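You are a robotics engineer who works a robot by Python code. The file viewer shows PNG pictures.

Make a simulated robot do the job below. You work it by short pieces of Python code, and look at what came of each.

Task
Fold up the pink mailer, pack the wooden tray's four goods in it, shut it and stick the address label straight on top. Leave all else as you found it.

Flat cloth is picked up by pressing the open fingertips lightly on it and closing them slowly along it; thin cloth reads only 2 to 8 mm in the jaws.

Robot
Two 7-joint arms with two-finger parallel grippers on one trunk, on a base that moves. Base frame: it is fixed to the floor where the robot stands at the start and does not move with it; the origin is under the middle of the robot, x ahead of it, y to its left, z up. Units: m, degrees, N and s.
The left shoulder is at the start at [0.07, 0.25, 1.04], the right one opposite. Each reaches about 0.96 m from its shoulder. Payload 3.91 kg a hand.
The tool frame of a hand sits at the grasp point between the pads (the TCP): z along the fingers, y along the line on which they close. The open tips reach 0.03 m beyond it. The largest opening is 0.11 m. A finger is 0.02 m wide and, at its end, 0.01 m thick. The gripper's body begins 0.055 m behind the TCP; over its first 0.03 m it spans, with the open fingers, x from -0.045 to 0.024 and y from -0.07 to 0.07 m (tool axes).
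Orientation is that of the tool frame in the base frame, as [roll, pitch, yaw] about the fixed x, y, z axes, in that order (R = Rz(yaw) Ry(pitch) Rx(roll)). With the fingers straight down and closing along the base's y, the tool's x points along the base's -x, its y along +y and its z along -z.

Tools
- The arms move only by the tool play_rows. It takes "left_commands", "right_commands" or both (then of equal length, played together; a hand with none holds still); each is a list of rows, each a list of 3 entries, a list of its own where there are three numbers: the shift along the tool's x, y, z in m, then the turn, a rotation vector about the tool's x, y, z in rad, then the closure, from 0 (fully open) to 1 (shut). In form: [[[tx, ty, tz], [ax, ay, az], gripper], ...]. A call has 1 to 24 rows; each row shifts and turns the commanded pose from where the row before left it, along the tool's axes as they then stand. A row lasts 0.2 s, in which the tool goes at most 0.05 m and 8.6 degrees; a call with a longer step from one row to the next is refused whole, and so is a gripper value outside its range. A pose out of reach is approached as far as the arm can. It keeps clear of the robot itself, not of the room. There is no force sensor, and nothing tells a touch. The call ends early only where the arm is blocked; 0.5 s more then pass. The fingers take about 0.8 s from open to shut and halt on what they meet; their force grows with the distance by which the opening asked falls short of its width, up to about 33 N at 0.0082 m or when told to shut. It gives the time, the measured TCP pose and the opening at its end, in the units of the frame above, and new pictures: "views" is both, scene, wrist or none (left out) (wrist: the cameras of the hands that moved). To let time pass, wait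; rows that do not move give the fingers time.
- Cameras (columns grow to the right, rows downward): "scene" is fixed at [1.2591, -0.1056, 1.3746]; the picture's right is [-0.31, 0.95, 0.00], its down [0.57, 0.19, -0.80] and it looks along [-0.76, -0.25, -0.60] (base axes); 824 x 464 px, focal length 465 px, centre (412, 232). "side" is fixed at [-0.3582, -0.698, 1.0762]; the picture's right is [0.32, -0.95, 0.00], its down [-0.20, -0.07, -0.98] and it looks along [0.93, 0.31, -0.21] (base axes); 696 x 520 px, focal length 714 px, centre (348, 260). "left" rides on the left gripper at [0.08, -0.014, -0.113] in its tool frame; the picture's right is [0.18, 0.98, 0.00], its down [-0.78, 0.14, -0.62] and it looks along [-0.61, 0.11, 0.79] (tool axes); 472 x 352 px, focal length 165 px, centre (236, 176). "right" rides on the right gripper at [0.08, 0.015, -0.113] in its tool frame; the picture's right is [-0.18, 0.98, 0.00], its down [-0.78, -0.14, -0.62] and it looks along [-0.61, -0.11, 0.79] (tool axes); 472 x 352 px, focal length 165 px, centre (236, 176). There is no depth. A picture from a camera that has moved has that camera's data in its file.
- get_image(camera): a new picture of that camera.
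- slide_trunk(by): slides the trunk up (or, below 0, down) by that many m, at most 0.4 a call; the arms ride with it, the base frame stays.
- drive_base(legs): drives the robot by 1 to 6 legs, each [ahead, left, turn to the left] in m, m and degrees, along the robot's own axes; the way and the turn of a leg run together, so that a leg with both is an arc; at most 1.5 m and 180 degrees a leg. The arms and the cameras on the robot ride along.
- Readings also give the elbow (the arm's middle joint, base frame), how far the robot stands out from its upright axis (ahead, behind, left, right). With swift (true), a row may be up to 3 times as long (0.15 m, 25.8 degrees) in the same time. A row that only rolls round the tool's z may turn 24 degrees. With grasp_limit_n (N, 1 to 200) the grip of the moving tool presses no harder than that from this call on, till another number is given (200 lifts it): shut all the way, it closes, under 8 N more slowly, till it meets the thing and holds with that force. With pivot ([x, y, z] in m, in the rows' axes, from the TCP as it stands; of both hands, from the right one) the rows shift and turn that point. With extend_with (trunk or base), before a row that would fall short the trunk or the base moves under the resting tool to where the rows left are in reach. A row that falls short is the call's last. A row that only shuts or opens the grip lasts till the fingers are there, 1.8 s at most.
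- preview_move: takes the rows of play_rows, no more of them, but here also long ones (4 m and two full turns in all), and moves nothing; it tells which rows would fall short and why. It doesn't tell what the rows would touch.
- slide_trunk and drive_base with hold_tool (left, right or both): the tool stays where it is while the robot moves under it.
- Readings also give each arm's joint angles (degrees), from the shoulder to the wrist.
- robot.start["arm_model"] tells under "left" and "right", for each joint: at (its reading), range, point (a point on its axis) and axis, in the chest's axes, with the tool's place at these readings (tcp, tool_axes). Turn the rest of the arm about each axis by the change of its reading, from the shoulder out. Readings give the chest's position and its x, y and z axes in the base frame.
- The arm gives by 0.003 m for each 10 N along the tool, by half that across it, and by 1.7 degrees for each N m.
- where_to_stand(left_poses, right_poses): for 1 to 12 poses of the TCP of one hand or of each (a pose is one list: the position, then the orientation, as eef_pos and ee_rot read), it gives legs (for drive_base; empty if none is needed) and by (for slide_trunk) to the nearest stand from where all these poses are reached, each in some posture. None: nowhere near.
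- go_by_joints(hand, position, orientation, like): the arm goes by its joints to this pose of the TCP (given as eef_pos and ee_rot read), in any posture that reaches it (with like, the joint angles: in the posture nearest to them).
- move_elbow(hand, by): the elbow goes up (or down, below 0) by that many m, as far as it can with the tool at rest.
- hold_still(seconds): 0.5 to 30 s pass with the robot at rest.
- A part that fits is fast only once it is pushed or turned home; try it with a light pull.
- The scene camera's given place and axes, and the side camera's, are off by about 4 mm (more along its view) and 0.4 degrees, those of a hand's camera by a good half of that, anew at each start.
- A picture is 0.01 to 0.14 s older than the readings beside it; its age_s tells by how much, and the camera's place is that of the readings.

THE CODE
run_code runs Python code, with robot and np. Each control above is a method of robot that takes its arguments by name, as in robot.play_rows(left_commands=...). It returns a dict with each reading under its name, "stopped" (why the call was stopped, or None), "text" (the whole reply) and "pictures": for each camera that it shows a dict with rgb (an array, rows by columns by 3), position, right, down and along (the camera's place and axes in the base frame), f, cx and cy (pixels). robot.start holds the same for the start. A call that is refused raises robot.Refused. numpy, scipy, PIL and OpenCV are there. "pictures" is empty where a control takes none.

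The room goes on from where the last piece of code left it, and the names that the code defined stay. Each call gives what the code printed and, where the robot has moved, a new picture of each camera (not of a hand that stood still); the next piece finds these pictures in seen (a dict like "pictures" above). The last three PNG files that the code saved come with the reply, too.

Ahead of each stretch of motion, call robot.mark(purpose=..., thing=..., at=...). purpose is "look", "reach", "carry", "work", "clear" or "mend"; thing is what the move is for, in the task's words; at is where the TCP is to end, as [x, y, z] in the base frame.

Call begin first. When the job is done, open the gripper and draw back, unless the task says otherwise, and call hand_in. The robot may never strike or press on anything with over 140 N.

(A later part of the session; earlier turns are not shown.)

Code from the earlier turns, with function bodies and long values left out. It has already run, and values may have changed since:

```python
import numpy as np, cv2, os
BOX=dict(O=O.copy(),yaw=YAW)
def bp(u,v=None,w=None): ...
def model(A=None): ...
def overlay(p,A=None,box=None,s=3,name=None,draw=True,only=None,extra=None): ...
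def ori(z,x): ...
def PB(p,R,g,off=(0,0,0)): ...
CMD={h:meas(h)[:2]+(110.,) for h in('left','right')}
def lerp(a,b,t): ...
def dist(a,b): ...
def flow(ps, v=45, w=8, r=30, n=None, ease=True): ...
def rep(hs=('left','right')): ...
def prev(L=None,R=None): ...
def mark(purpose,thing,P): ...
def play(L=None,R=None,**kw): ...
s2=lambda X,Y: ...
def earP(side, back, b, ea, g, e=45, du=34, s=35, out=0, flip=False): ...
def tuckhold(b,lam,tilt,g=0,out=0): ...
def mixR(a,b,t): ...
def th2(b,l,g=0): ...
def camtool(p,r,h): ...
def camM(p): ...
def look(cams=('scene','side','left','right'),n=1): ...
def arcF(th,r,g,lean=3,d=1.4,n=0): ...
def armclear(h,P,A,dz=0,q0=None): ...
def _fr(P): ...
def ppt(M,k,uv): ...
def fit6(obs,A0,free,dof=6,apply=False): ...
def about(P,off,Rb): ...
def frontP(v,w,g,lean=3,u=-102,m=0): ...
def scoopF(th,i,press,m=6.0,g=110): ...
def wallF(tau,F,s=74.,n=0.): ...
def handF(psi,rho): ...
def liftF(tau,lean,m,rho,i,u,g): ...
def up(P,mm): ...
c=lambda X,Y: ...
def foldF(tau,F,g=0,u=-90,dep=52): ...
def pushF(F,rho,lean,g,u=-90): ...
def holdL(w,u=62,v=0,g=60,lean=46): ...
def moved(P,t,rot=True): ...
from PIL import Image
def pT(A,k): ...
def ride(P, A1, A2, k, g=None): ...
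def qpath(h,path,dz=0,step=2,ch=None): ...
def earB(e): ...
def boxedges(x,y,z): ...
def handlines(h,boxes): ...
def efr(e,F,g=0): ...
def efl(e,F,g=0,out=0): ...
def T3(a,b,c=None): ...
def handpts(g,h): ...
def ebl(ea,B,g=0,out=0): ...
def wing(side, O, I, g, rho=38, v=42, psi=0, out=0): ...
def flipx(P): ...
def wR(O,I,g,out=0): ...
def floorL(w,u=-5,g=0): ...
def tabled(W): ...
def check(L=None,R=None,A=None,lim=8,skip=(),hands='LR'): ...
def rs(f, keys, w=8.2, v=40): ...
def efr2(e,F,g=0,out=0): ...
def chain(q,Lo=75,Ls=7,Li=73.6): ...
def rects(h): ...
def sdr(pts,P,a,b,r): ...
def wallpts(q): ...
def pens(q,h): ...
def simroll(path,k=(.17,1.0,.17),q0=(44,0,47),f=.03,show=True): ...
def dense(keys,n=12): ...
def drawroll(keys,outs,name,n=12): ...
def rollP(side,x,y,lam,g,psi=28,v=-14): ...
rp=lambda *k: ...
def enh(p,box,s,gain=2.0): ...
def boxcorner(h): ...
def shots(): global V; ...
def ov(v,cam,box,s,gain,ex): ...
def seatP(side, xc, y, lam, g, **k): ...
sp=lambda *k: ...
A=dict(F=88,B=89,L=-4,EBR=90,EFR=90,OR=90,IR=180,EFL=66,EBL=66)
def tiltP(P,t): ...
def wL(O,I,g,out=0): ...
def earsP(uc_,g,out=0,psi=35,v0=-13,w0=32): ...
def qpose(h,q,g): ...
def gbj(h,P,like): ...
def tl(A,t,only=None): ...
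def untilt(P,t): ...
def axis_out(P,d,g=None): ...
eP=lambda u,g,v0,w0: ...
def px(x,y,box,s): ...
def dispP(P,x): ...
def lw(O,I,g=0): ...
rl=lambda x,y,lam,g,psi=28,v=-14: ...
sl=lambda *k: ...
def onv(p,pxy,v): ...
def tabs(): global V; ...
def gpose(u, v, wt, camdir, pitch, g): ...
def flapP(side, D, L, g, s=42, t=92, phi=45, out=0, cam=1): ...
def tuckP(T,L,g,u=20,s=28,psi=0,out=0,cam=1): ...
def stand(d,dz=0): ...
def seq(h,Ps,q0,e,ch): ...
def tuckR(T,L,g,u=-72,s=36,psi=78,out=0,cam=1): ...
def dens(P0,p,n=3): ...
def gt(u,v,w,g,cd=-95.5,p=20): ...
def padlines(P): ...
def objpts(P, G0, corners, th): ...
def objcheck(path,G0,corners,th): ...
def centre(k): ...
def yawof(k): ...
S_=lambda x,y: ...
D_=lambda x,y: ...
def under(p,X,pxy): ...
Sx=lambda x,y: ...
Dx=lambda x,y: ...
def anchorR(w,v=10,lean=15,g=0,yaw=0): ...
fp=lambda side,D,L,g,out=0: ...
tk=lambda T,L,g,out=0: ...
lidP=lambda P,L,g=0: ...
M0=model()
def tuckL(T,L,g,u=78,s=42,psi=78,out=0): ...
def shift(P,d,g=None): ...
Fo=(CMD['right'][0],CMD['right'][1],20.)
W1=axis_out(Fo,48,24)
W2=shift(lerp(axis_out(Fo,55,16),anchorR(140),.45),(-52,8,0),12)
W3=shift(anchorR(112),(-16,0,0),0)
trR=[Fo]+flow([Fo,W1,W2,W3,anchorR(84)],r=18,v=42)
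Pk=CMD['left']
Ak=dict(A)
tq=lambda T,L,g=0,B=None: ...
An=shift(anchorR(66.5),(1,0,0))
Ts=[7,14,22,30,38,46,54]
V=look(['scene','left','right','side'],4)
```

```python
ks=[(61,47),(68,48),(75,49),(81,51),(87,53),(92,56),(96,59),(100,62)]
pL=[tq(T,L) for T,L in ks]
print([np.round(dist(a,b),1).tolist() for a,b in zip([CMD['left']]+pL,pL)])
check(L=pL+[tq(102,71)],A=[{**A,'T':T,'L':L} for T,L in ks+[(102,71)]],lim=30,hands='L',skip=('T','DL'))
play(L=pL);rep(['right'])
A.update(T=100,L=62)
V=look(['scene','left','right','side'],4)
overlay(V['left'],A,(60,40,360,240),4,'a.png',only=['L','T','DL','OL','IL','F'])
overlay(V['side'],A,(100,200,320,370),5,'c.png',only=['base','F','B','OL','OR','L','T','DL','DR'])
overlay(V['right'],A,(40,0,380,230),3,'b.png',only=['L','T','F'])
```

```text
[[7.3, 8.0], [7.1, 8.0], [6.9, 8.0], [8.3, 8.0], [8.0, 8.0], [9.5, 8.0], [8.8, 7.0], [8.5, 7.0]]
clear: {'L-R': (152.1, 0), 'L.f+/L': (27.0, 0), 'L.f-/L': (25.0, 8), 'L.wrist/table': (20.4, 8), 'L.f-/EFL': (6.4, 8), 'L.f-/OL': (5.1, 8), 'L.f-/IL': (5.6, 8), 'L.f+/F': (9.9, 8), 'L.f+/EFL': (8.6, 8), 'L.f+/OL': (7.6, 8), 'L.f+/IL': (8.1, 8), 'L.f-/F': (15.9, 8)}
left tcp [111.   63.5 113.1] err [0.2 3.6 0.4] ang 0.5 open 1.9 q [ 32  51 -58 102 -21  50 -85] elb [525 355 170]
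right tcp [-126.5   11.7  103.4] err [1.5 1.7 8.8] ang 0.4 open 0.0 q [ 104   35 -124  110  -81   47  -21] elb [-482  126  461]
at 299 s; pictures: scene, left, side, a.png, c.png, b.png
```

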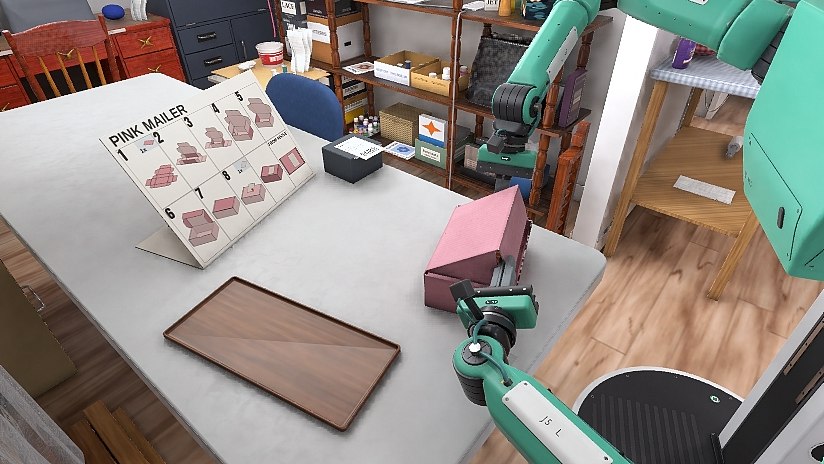

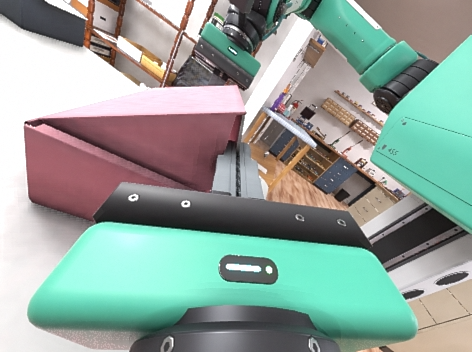

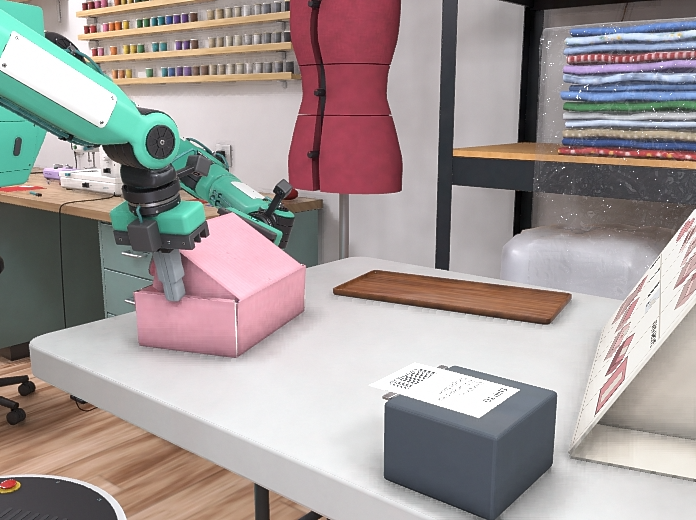

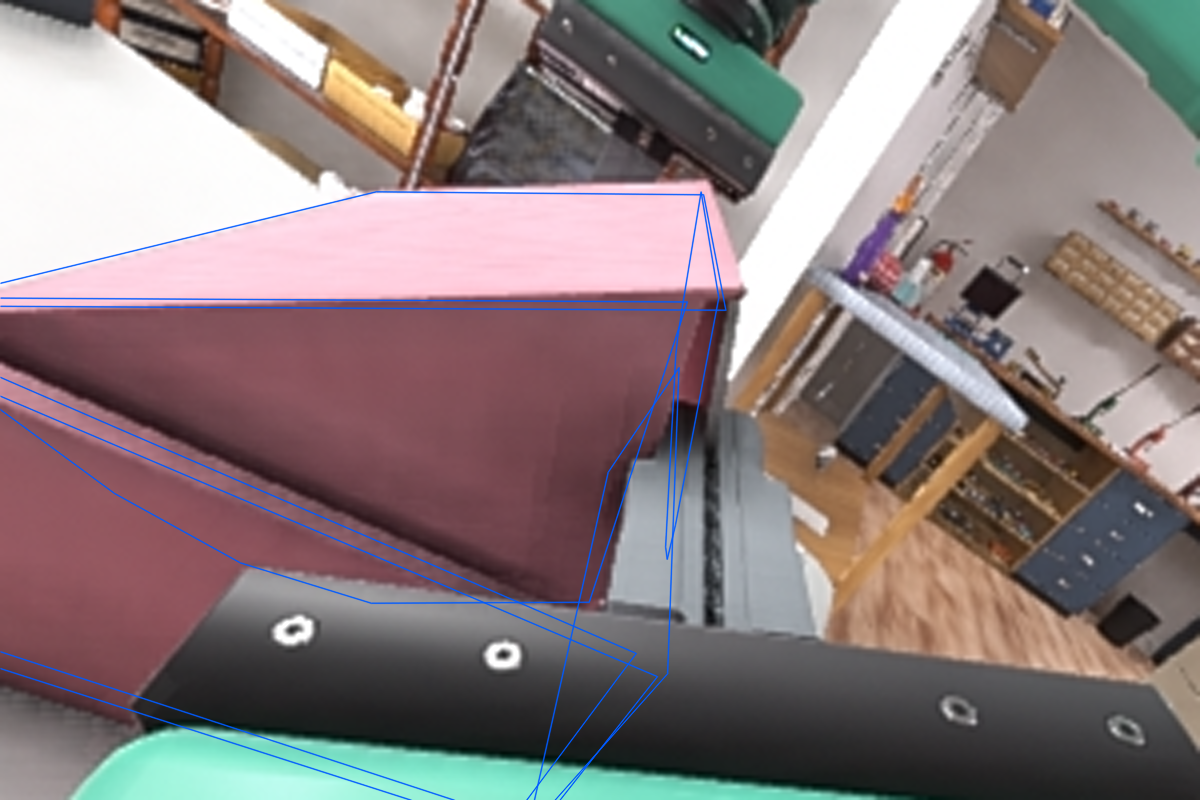

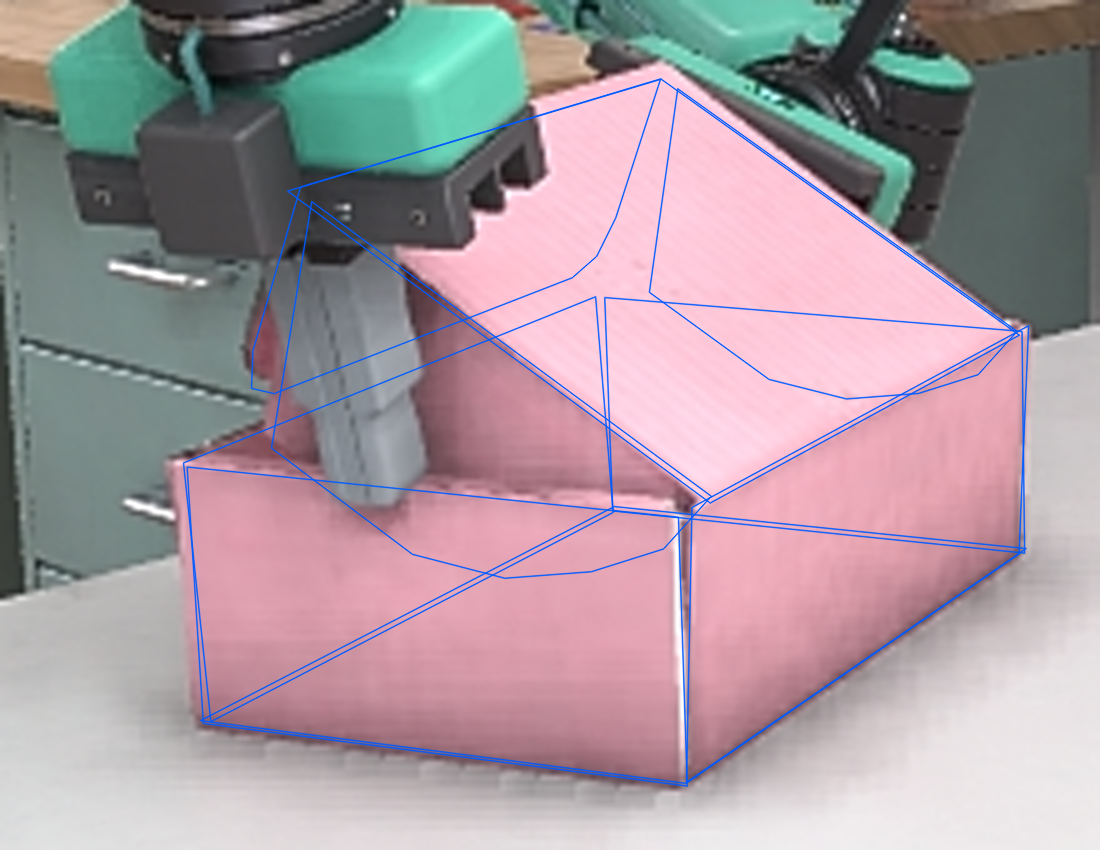

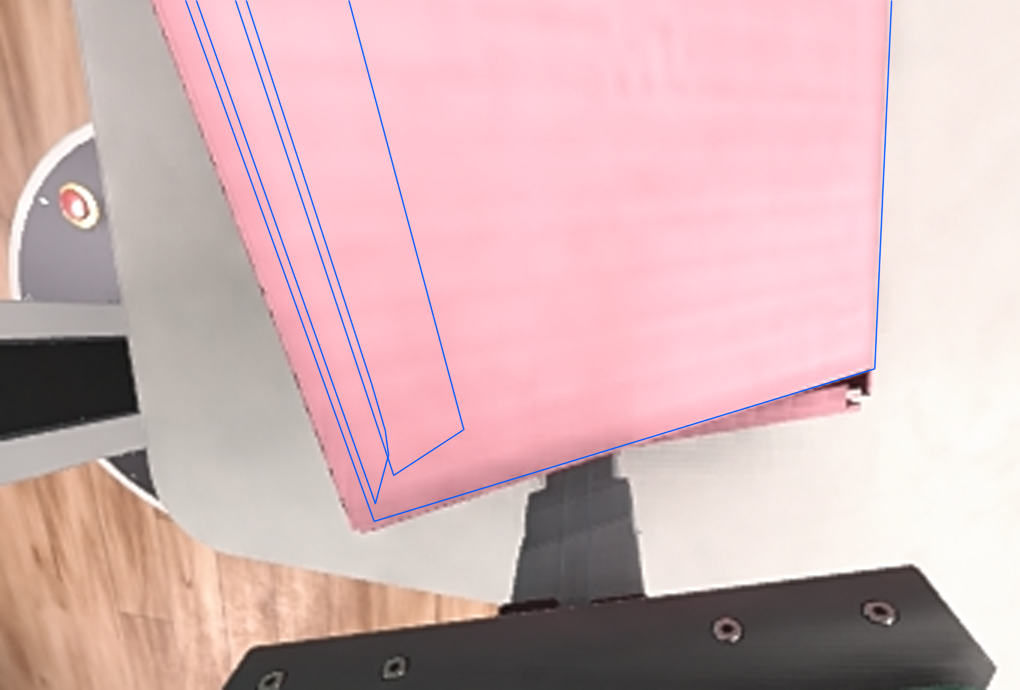

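```python
V=look(['scene','side'],10)
b=(480,175,545,300)
Image.fromarray(np.hstack([enh(V['scene'],b,9,1.5),overlay(V['scene'],A,b,9,only=['L','T','F','OL','OR'])])).save('a.png')
b=(125,240,185,310)
Image.fromarray(np.hstack([enh(V['side'],b,11,1.1),overlay(V['side'],A,b,11,only=['L','T','F','OR','DR'])])).save('b.png')
overlay(V['scene'],A,(410,175,545,330),6,'c.png',only=['base','L','T','F','OL','OR','B'])
```

```text
at 299 s; pictures: a.png, b.png, c.png
```

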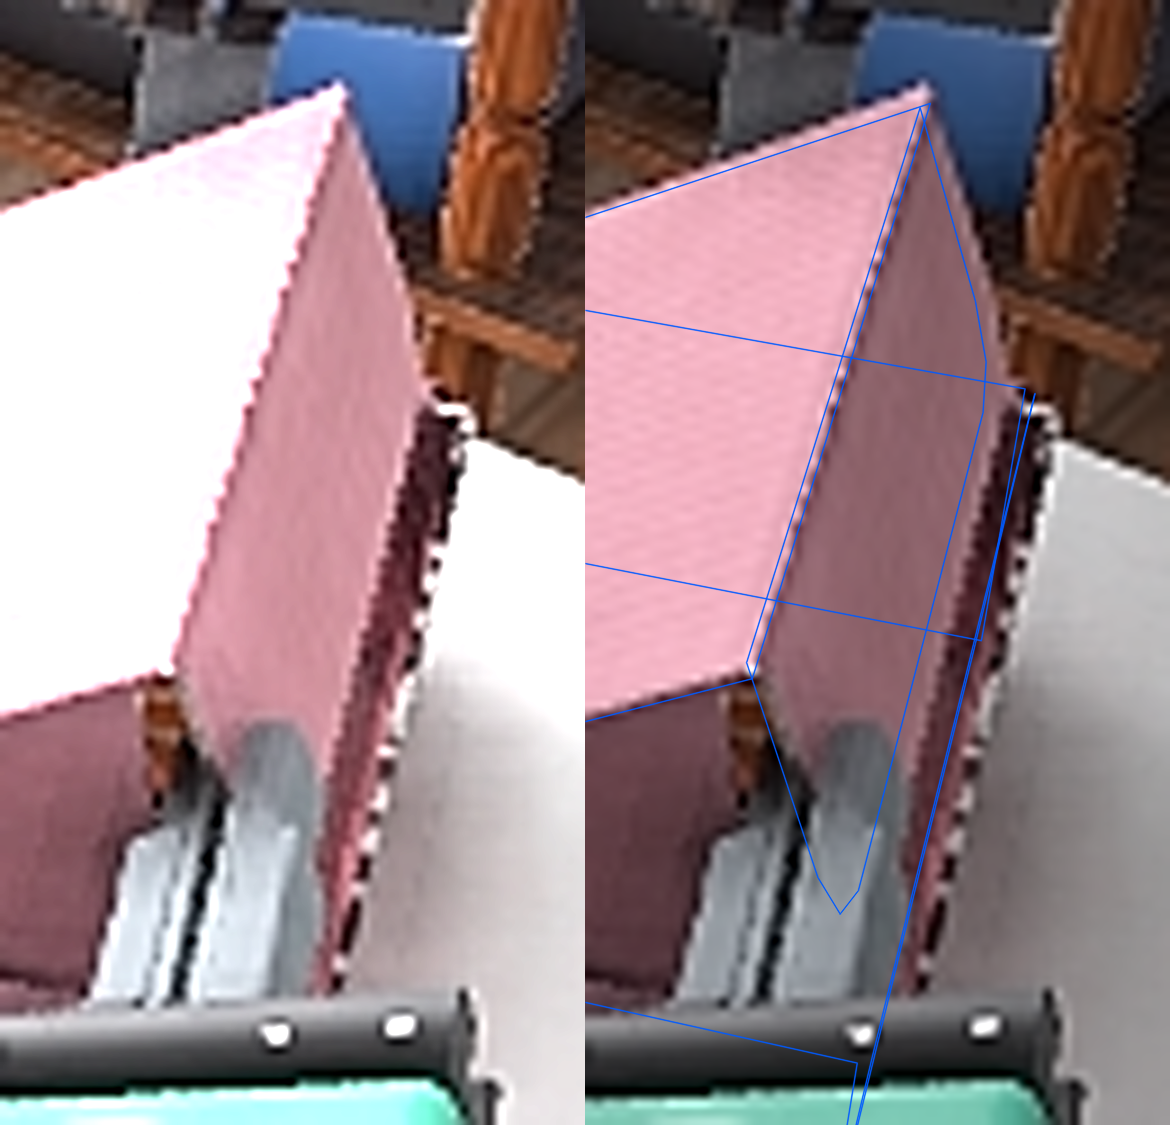

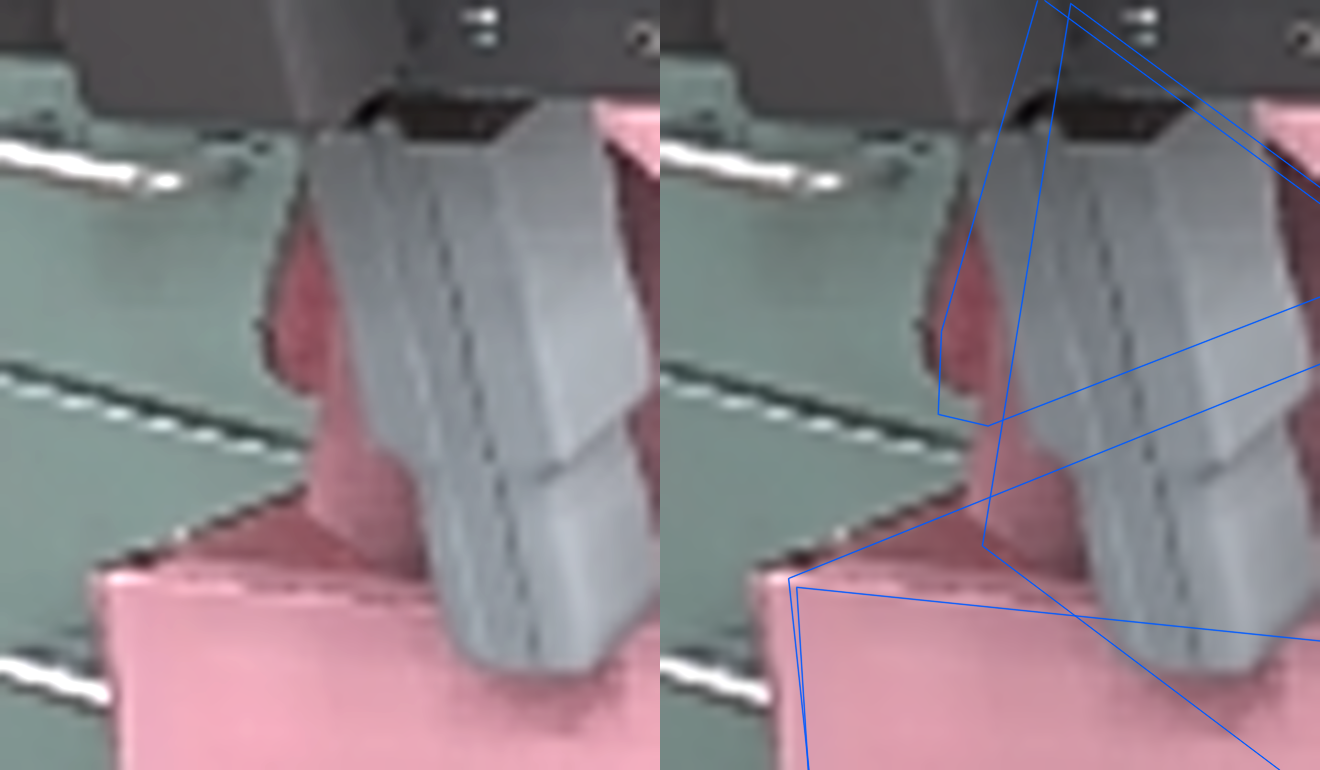

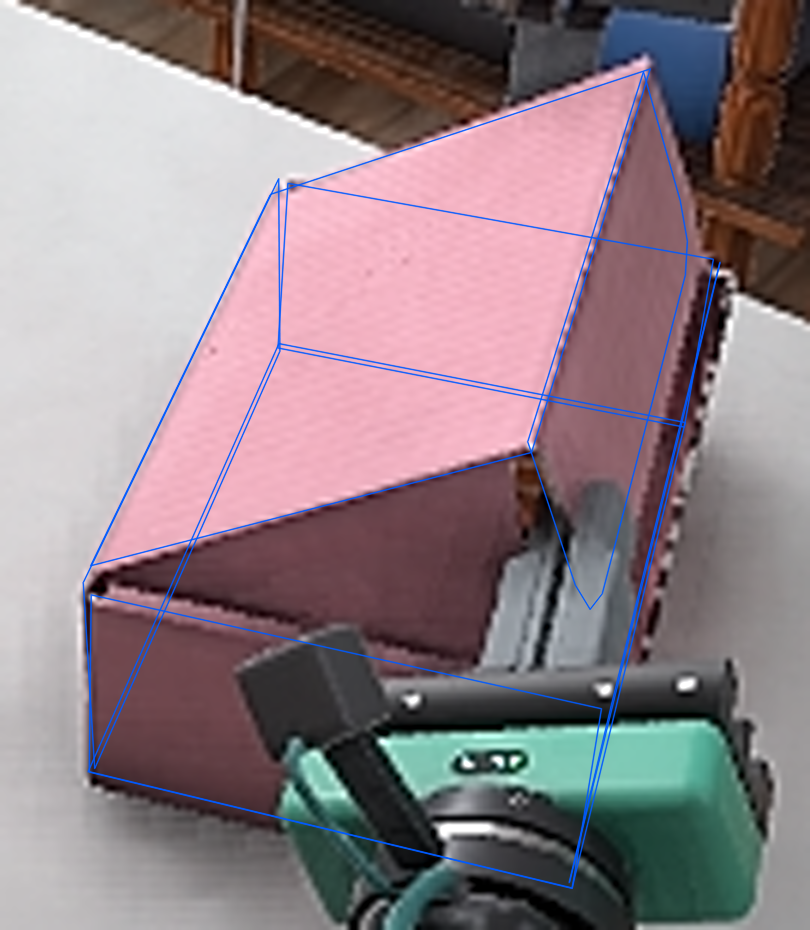

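```python
mark('work','tuck of the pink mailer',tq(100,72.3))
play(L=[tq(100,66),tq(100,69.5),tq(100,72.3)]);rep(['right'])
A.update(T=98,L=71)
V=look(['scene','side'],10)
b=(480,185,545,310)
Image.fromarray(np.hstack([enh(V['scene'],b,9,1.5),overlay(V['scene'],A,b,9,only=['L','T','F','OL','OR'])])).save('a.png')
b=(125,240,185,310)
Image.fromarray(np.hstack([enh(V['side'],b,11,1.1),overlay(V['side'],A,b,11,only=['L','T','F','OR','DR'])])).save('b.png')
overlay(V['side'],A,(100,200,320,370),5,'c.png',only=['base','F','B','OL','OR','L','T','DL','DR'])
```

```text
left tcp [111.4  66.8  90.5] err [0.5 2.4 3.3] ang 0.4 open 1.9 q [ 29  49 -56  99 -24  52 -96] elb [515 361 155]
right tcp [-126.5   11.7  103.4] err [1.5 1.7 8.8] ang 0.4 open 0.0 q [ 104   35 -124  110  -81   47  -21] elb [-482  126  461]
at 300 s; pictures: scene, left, side, a.png, b.png, c.png
```

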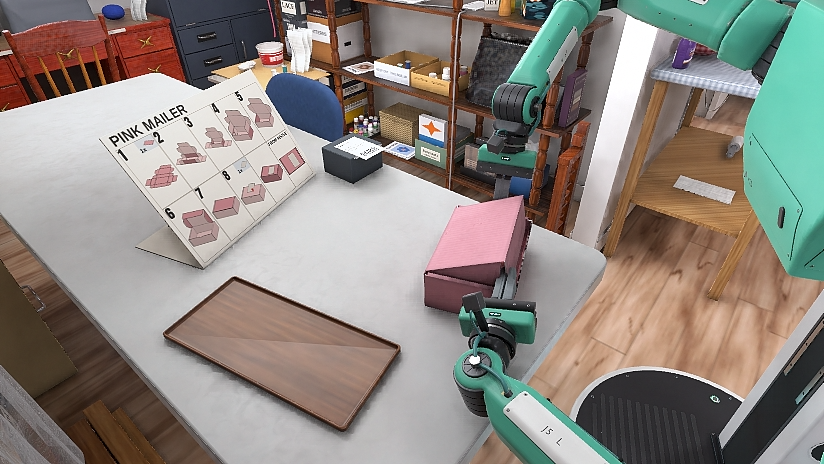

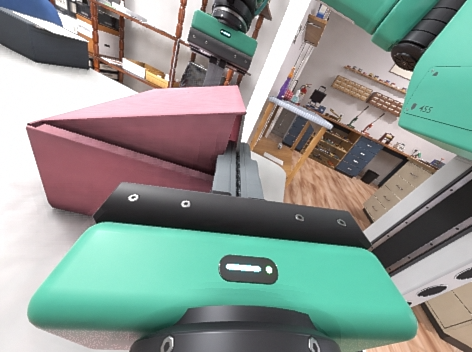

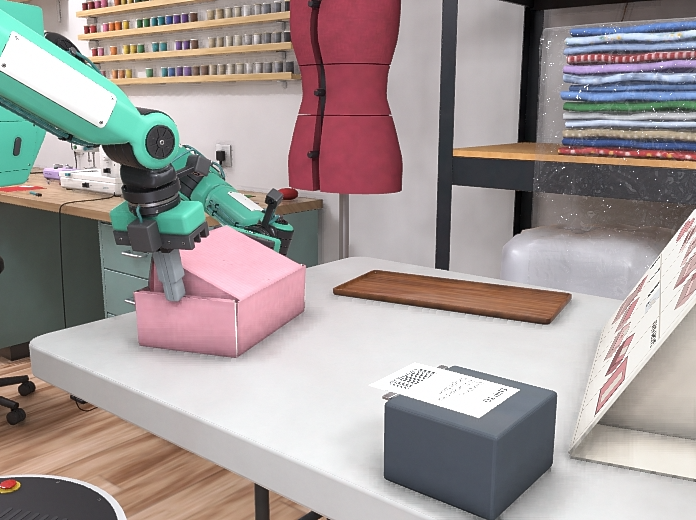

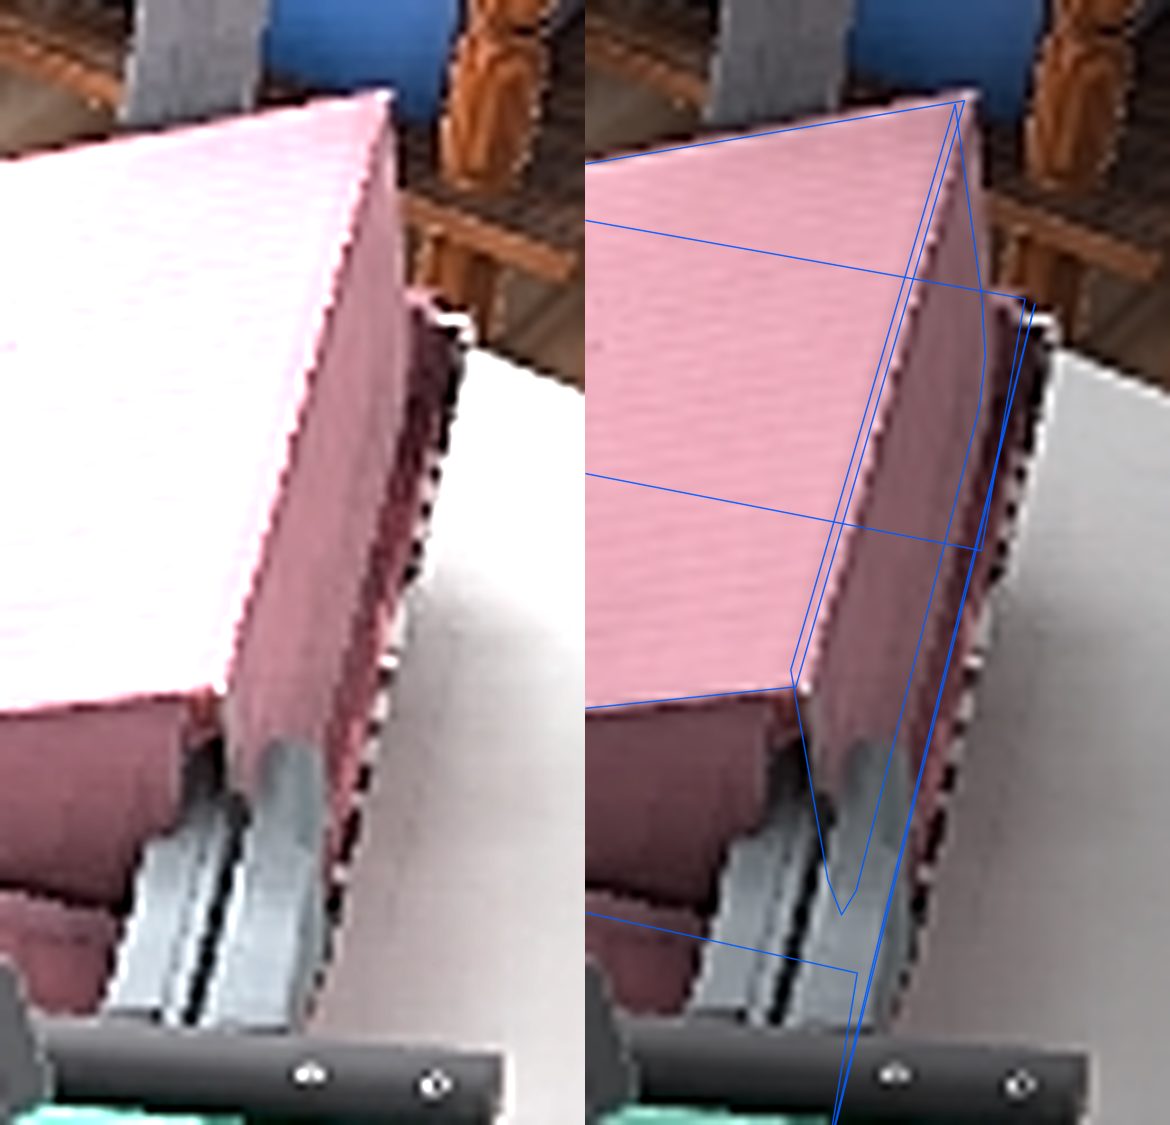

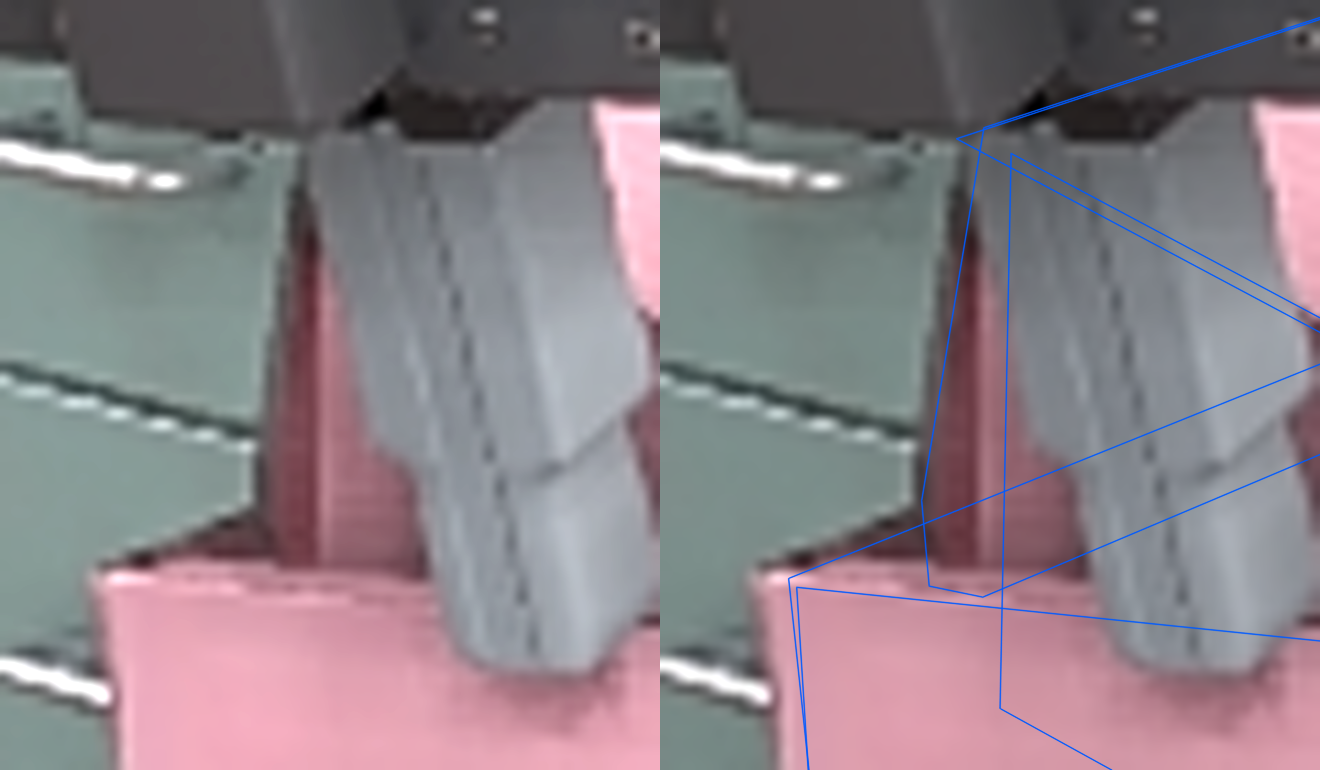

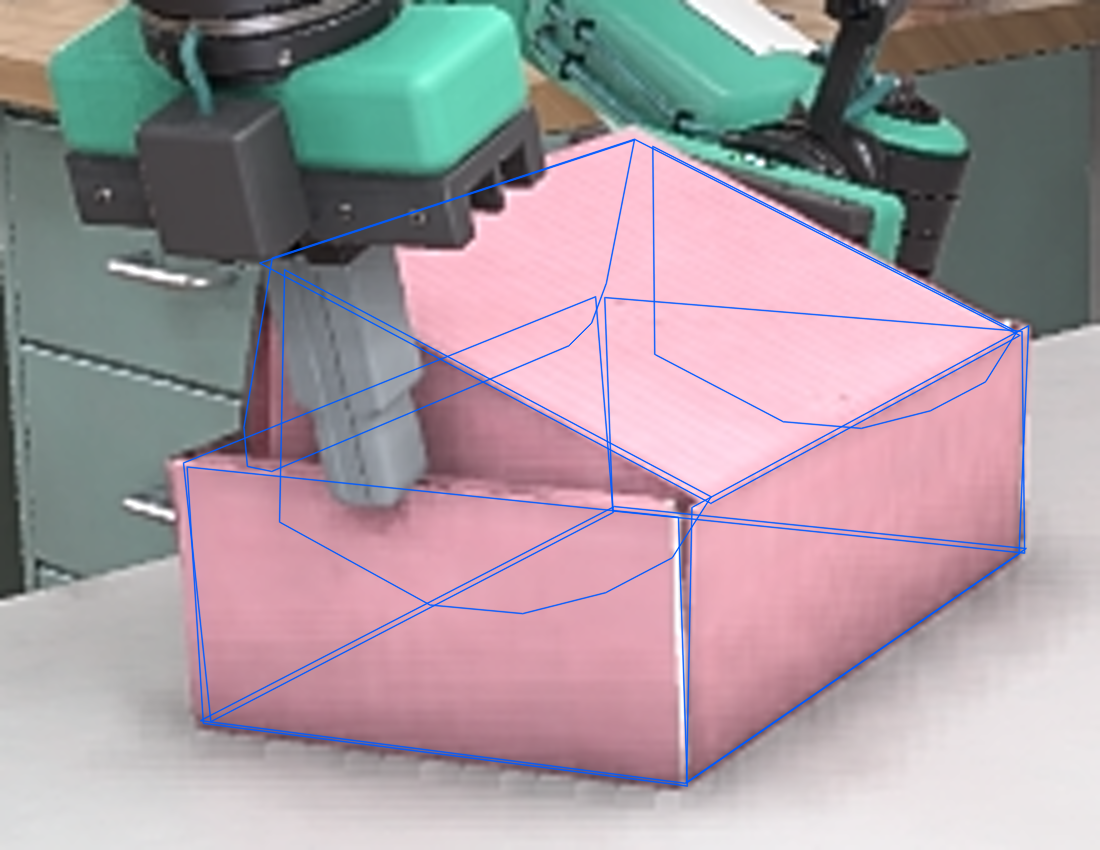

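```python
def lidpt(L,u,t,B=None):
    M=model({**A,'L':L,'B':B or A['B']});a=M0['L'];b=M['L'];R=_fr(b)@_fr(a).T
    return R@(np.array([u,-151-t,-2.7])-a[0])+b[0]
def pressR(L,dw=0,u=-15,t=116,pitch=22):
    p=np.radians(pitch);return PB(lidpt(L,u,t)+[0,0,dw],ori([0,-np.sin(p),-np.cos(p)],[1,0,0]),0,off=(0,-10,30))
print(np.round(lidpt(70.5,-15,116),1),np.round(lidpt(93,-15,116),1))
pR=flow([CMD['right'],shift(anchorR(90),(-2,0,0)),shift(lerp(anchorR(150),pressR(70.5,30),.1),(-4,0,0)),pressR(70.5,26,u=-35),pressR(70.5,6)],r=22,v=36)+[pressR(70.5,0)]
print(len(pR));check(R=dens(CMD['right'],pR,3)[3:-4],A=A,lim=12,hands='R')
mark('reach','lid of the pink mailer',pR[-1])
play(R=pR);rep(['left'])
V=look(['scene','side','left'],5)
b=(470,175,545,310)
Image.fromarray(enh(V['scene'],b,8,1.4)).save('a.png')
overlay(V['side'],A,(100,180,320,370),5,'c.png',only=['base','F','B','OL','OR','L','T','DL','DR'])
```

```text
[-15.   27.2 120.8] [-15.   36.8  76.6]
8
clear: {'L-R': (100.0, 16), 'R.f+/L': (6.0, 1), 'R.f+/DR': (5.9, 1), 'R.f-/L': (6.1, 2), 'R.f-/DR': (5.7, 1)}
right tcp [-13.4  30.2 153.4] err [1.6 1.  1. ] ang 0.3 open 0.0 q [ 115   10 -125  114 -103   59   19] elb [-318   99  545]
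left tcp [110.3  64.5  89.9] err [-0.6  0.   2.7] ang 0.0 open 1.9 q [ 29  49 -56  99 -24  52 -96] elb [518 362 154]
at 303 s; pictures: scene, right, side, a.png, c.png
```

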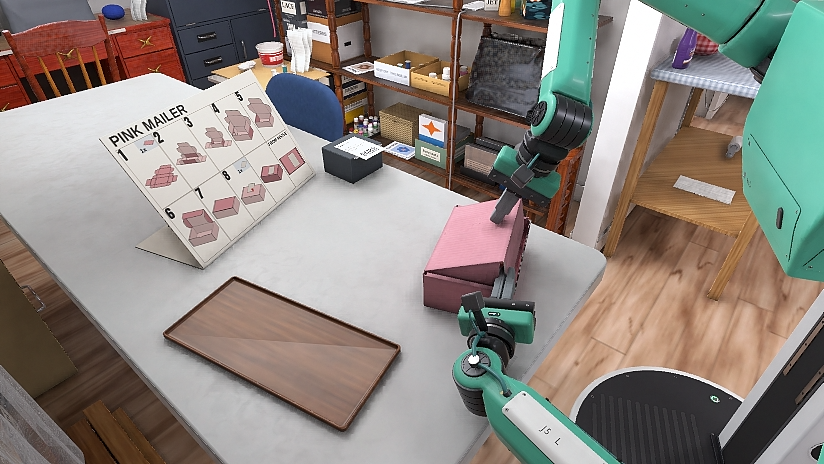

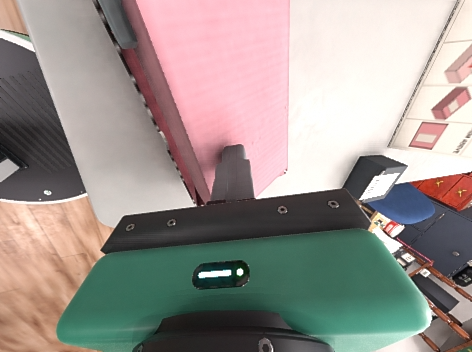

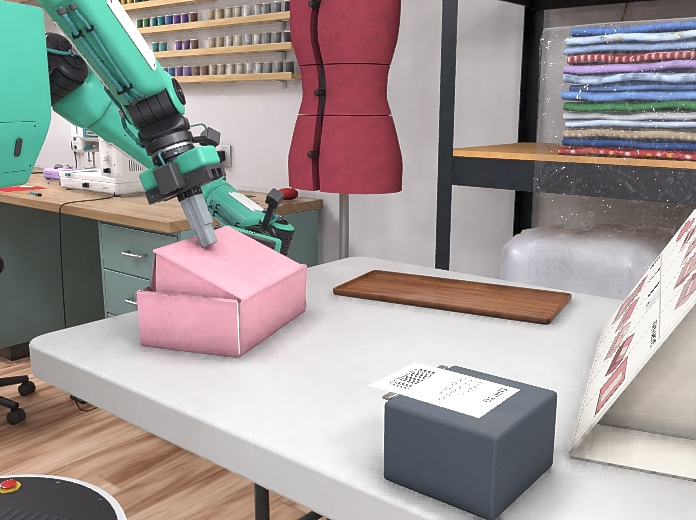

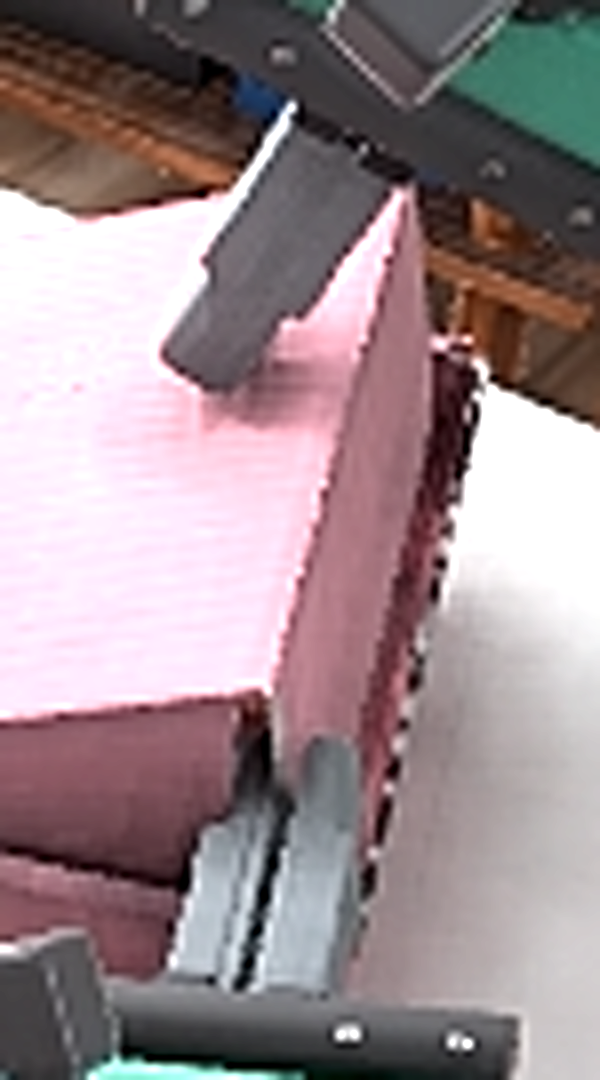

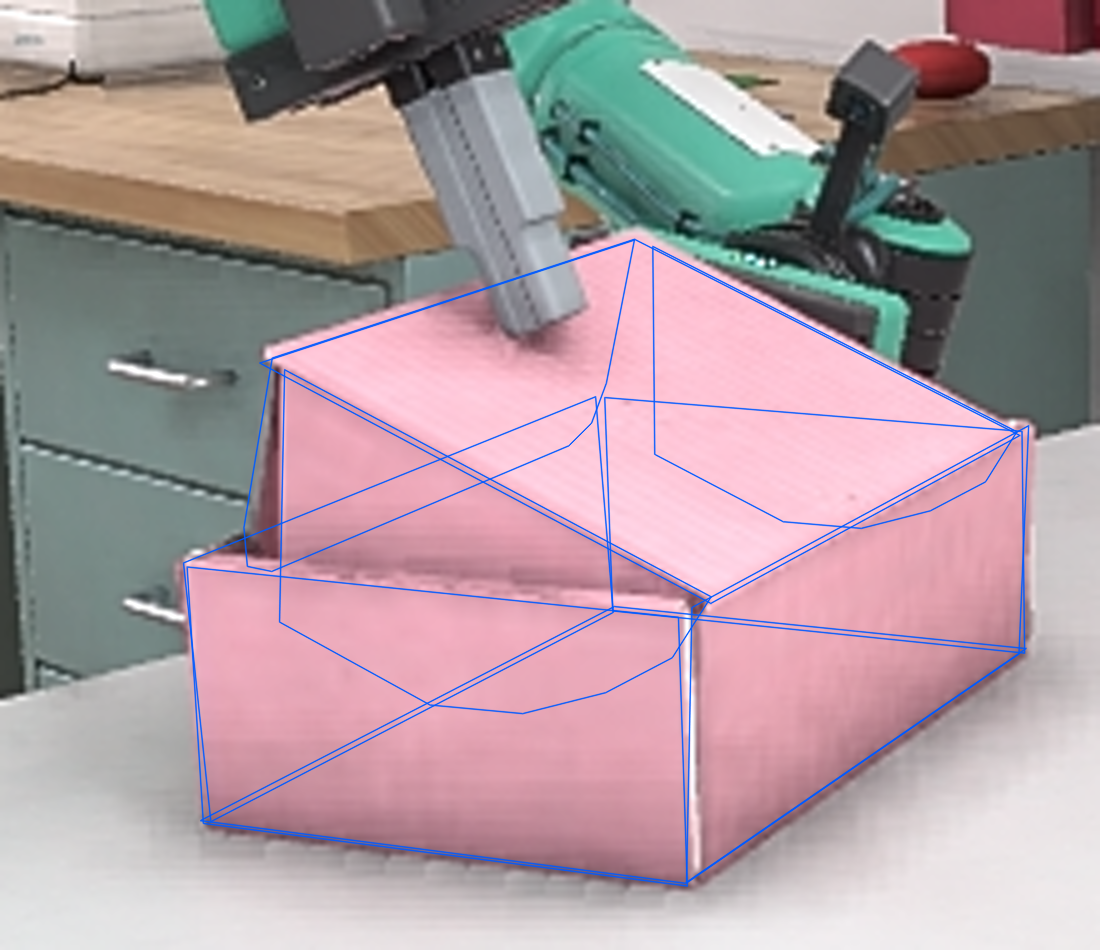

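```python
BOX['O']=bp(0,-2.3,0)
Lo=shift(CMD['left'],(0,2.8,3.0),8)
mark('clear','tuck of the pink mailer',axis_out(Lo,50))
play(L=[shift(CMD['left'],(0,1.2,1.5),8),Lo,axis_out(Lo,14),axis_out(Lo,45,6)]);rep(['right'])
V=look(['scene','right'],3)
Image.fromarray(enh(V['scene'],(470,175,545,310),8,1.4)).save('a.png')
```

```text
left tcp [157.2  71.2  87.8] err [1.5 0.9 1.5] ang 0.1 open 7.5 q [ 28  53 -54  98 -21  57 -98] elb [534 382 171]
right tcp [-13.5  32.5 152.9] err [1.5 1.  0.5] ang 0.4 open 0.0 q [ 115   10 -125  114 -103   59   20] elb [-317  100  545]
at 304 s; pictures: scene, left, side, a.png
```

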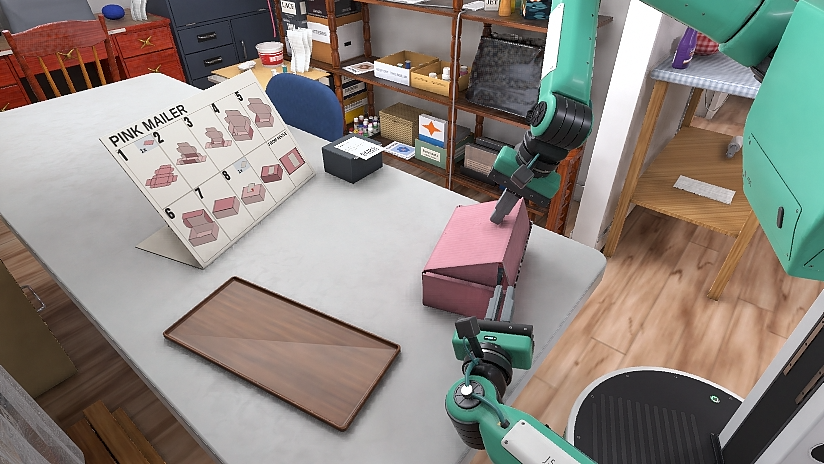

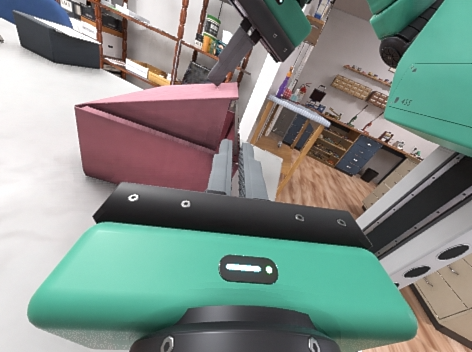

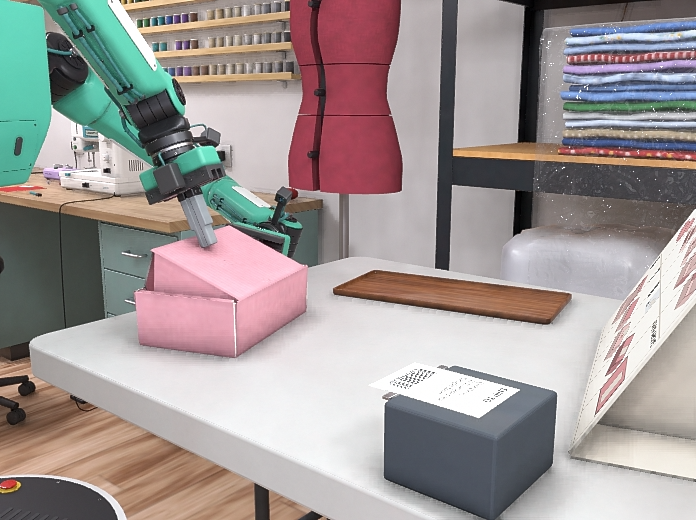

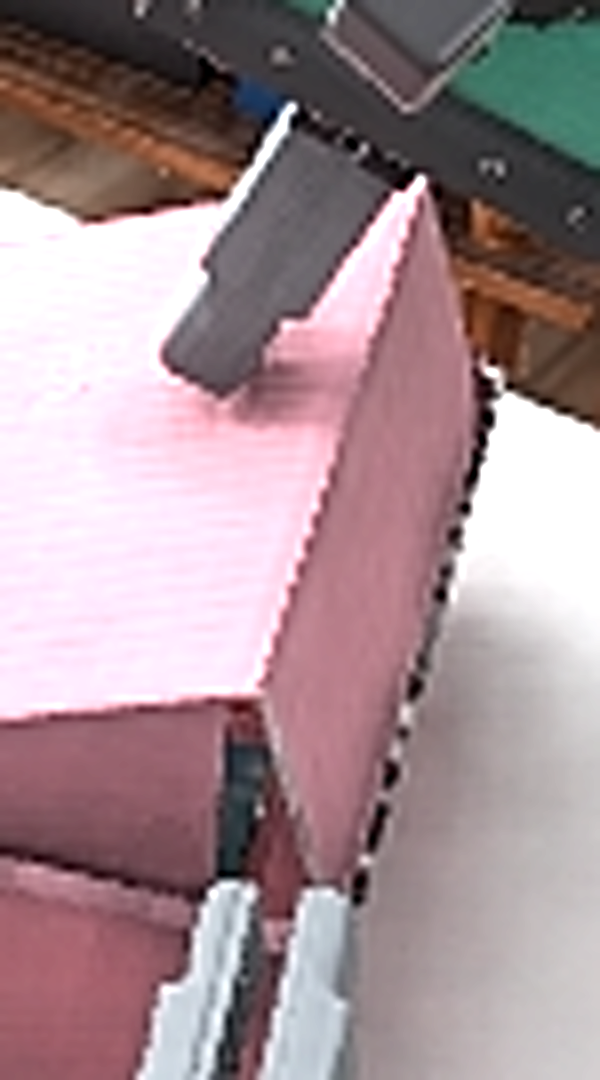

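```python
BOX['O']=bp(0,1.0,0)
pR=[pressR(L) for L in (73.5,78,83,88,91.5,94)]
mark('work','lid of the pink mailer',pR[-1])
play(R=pR)
A.update(L=94,T=88,DL=88,DR=88)
V=look(['scene','side','left','right'],5)
overlay(V['scene'],A,(410,175,545,330),6,'a.png',only=['base','L','F','OL','OR','B'])
overlay(V['side'],A,(110,220,330,370),5,'c.png',only=['base','F','B','OL','OR','L'])
Image.fromarray(enh(V['left'],(50,70,280,200),5,1.2)).save('b.png')
```

```text
right tcp [-13.9  39.8 106.6] err [1.1 1.  0.5] ang 0.3 open 0.0 q [ 110    8 -128  114 -109   58   25] elb [-306   88  515]
at 305 s; pictures: scene, right, side, a.png, c.png, b.png
```

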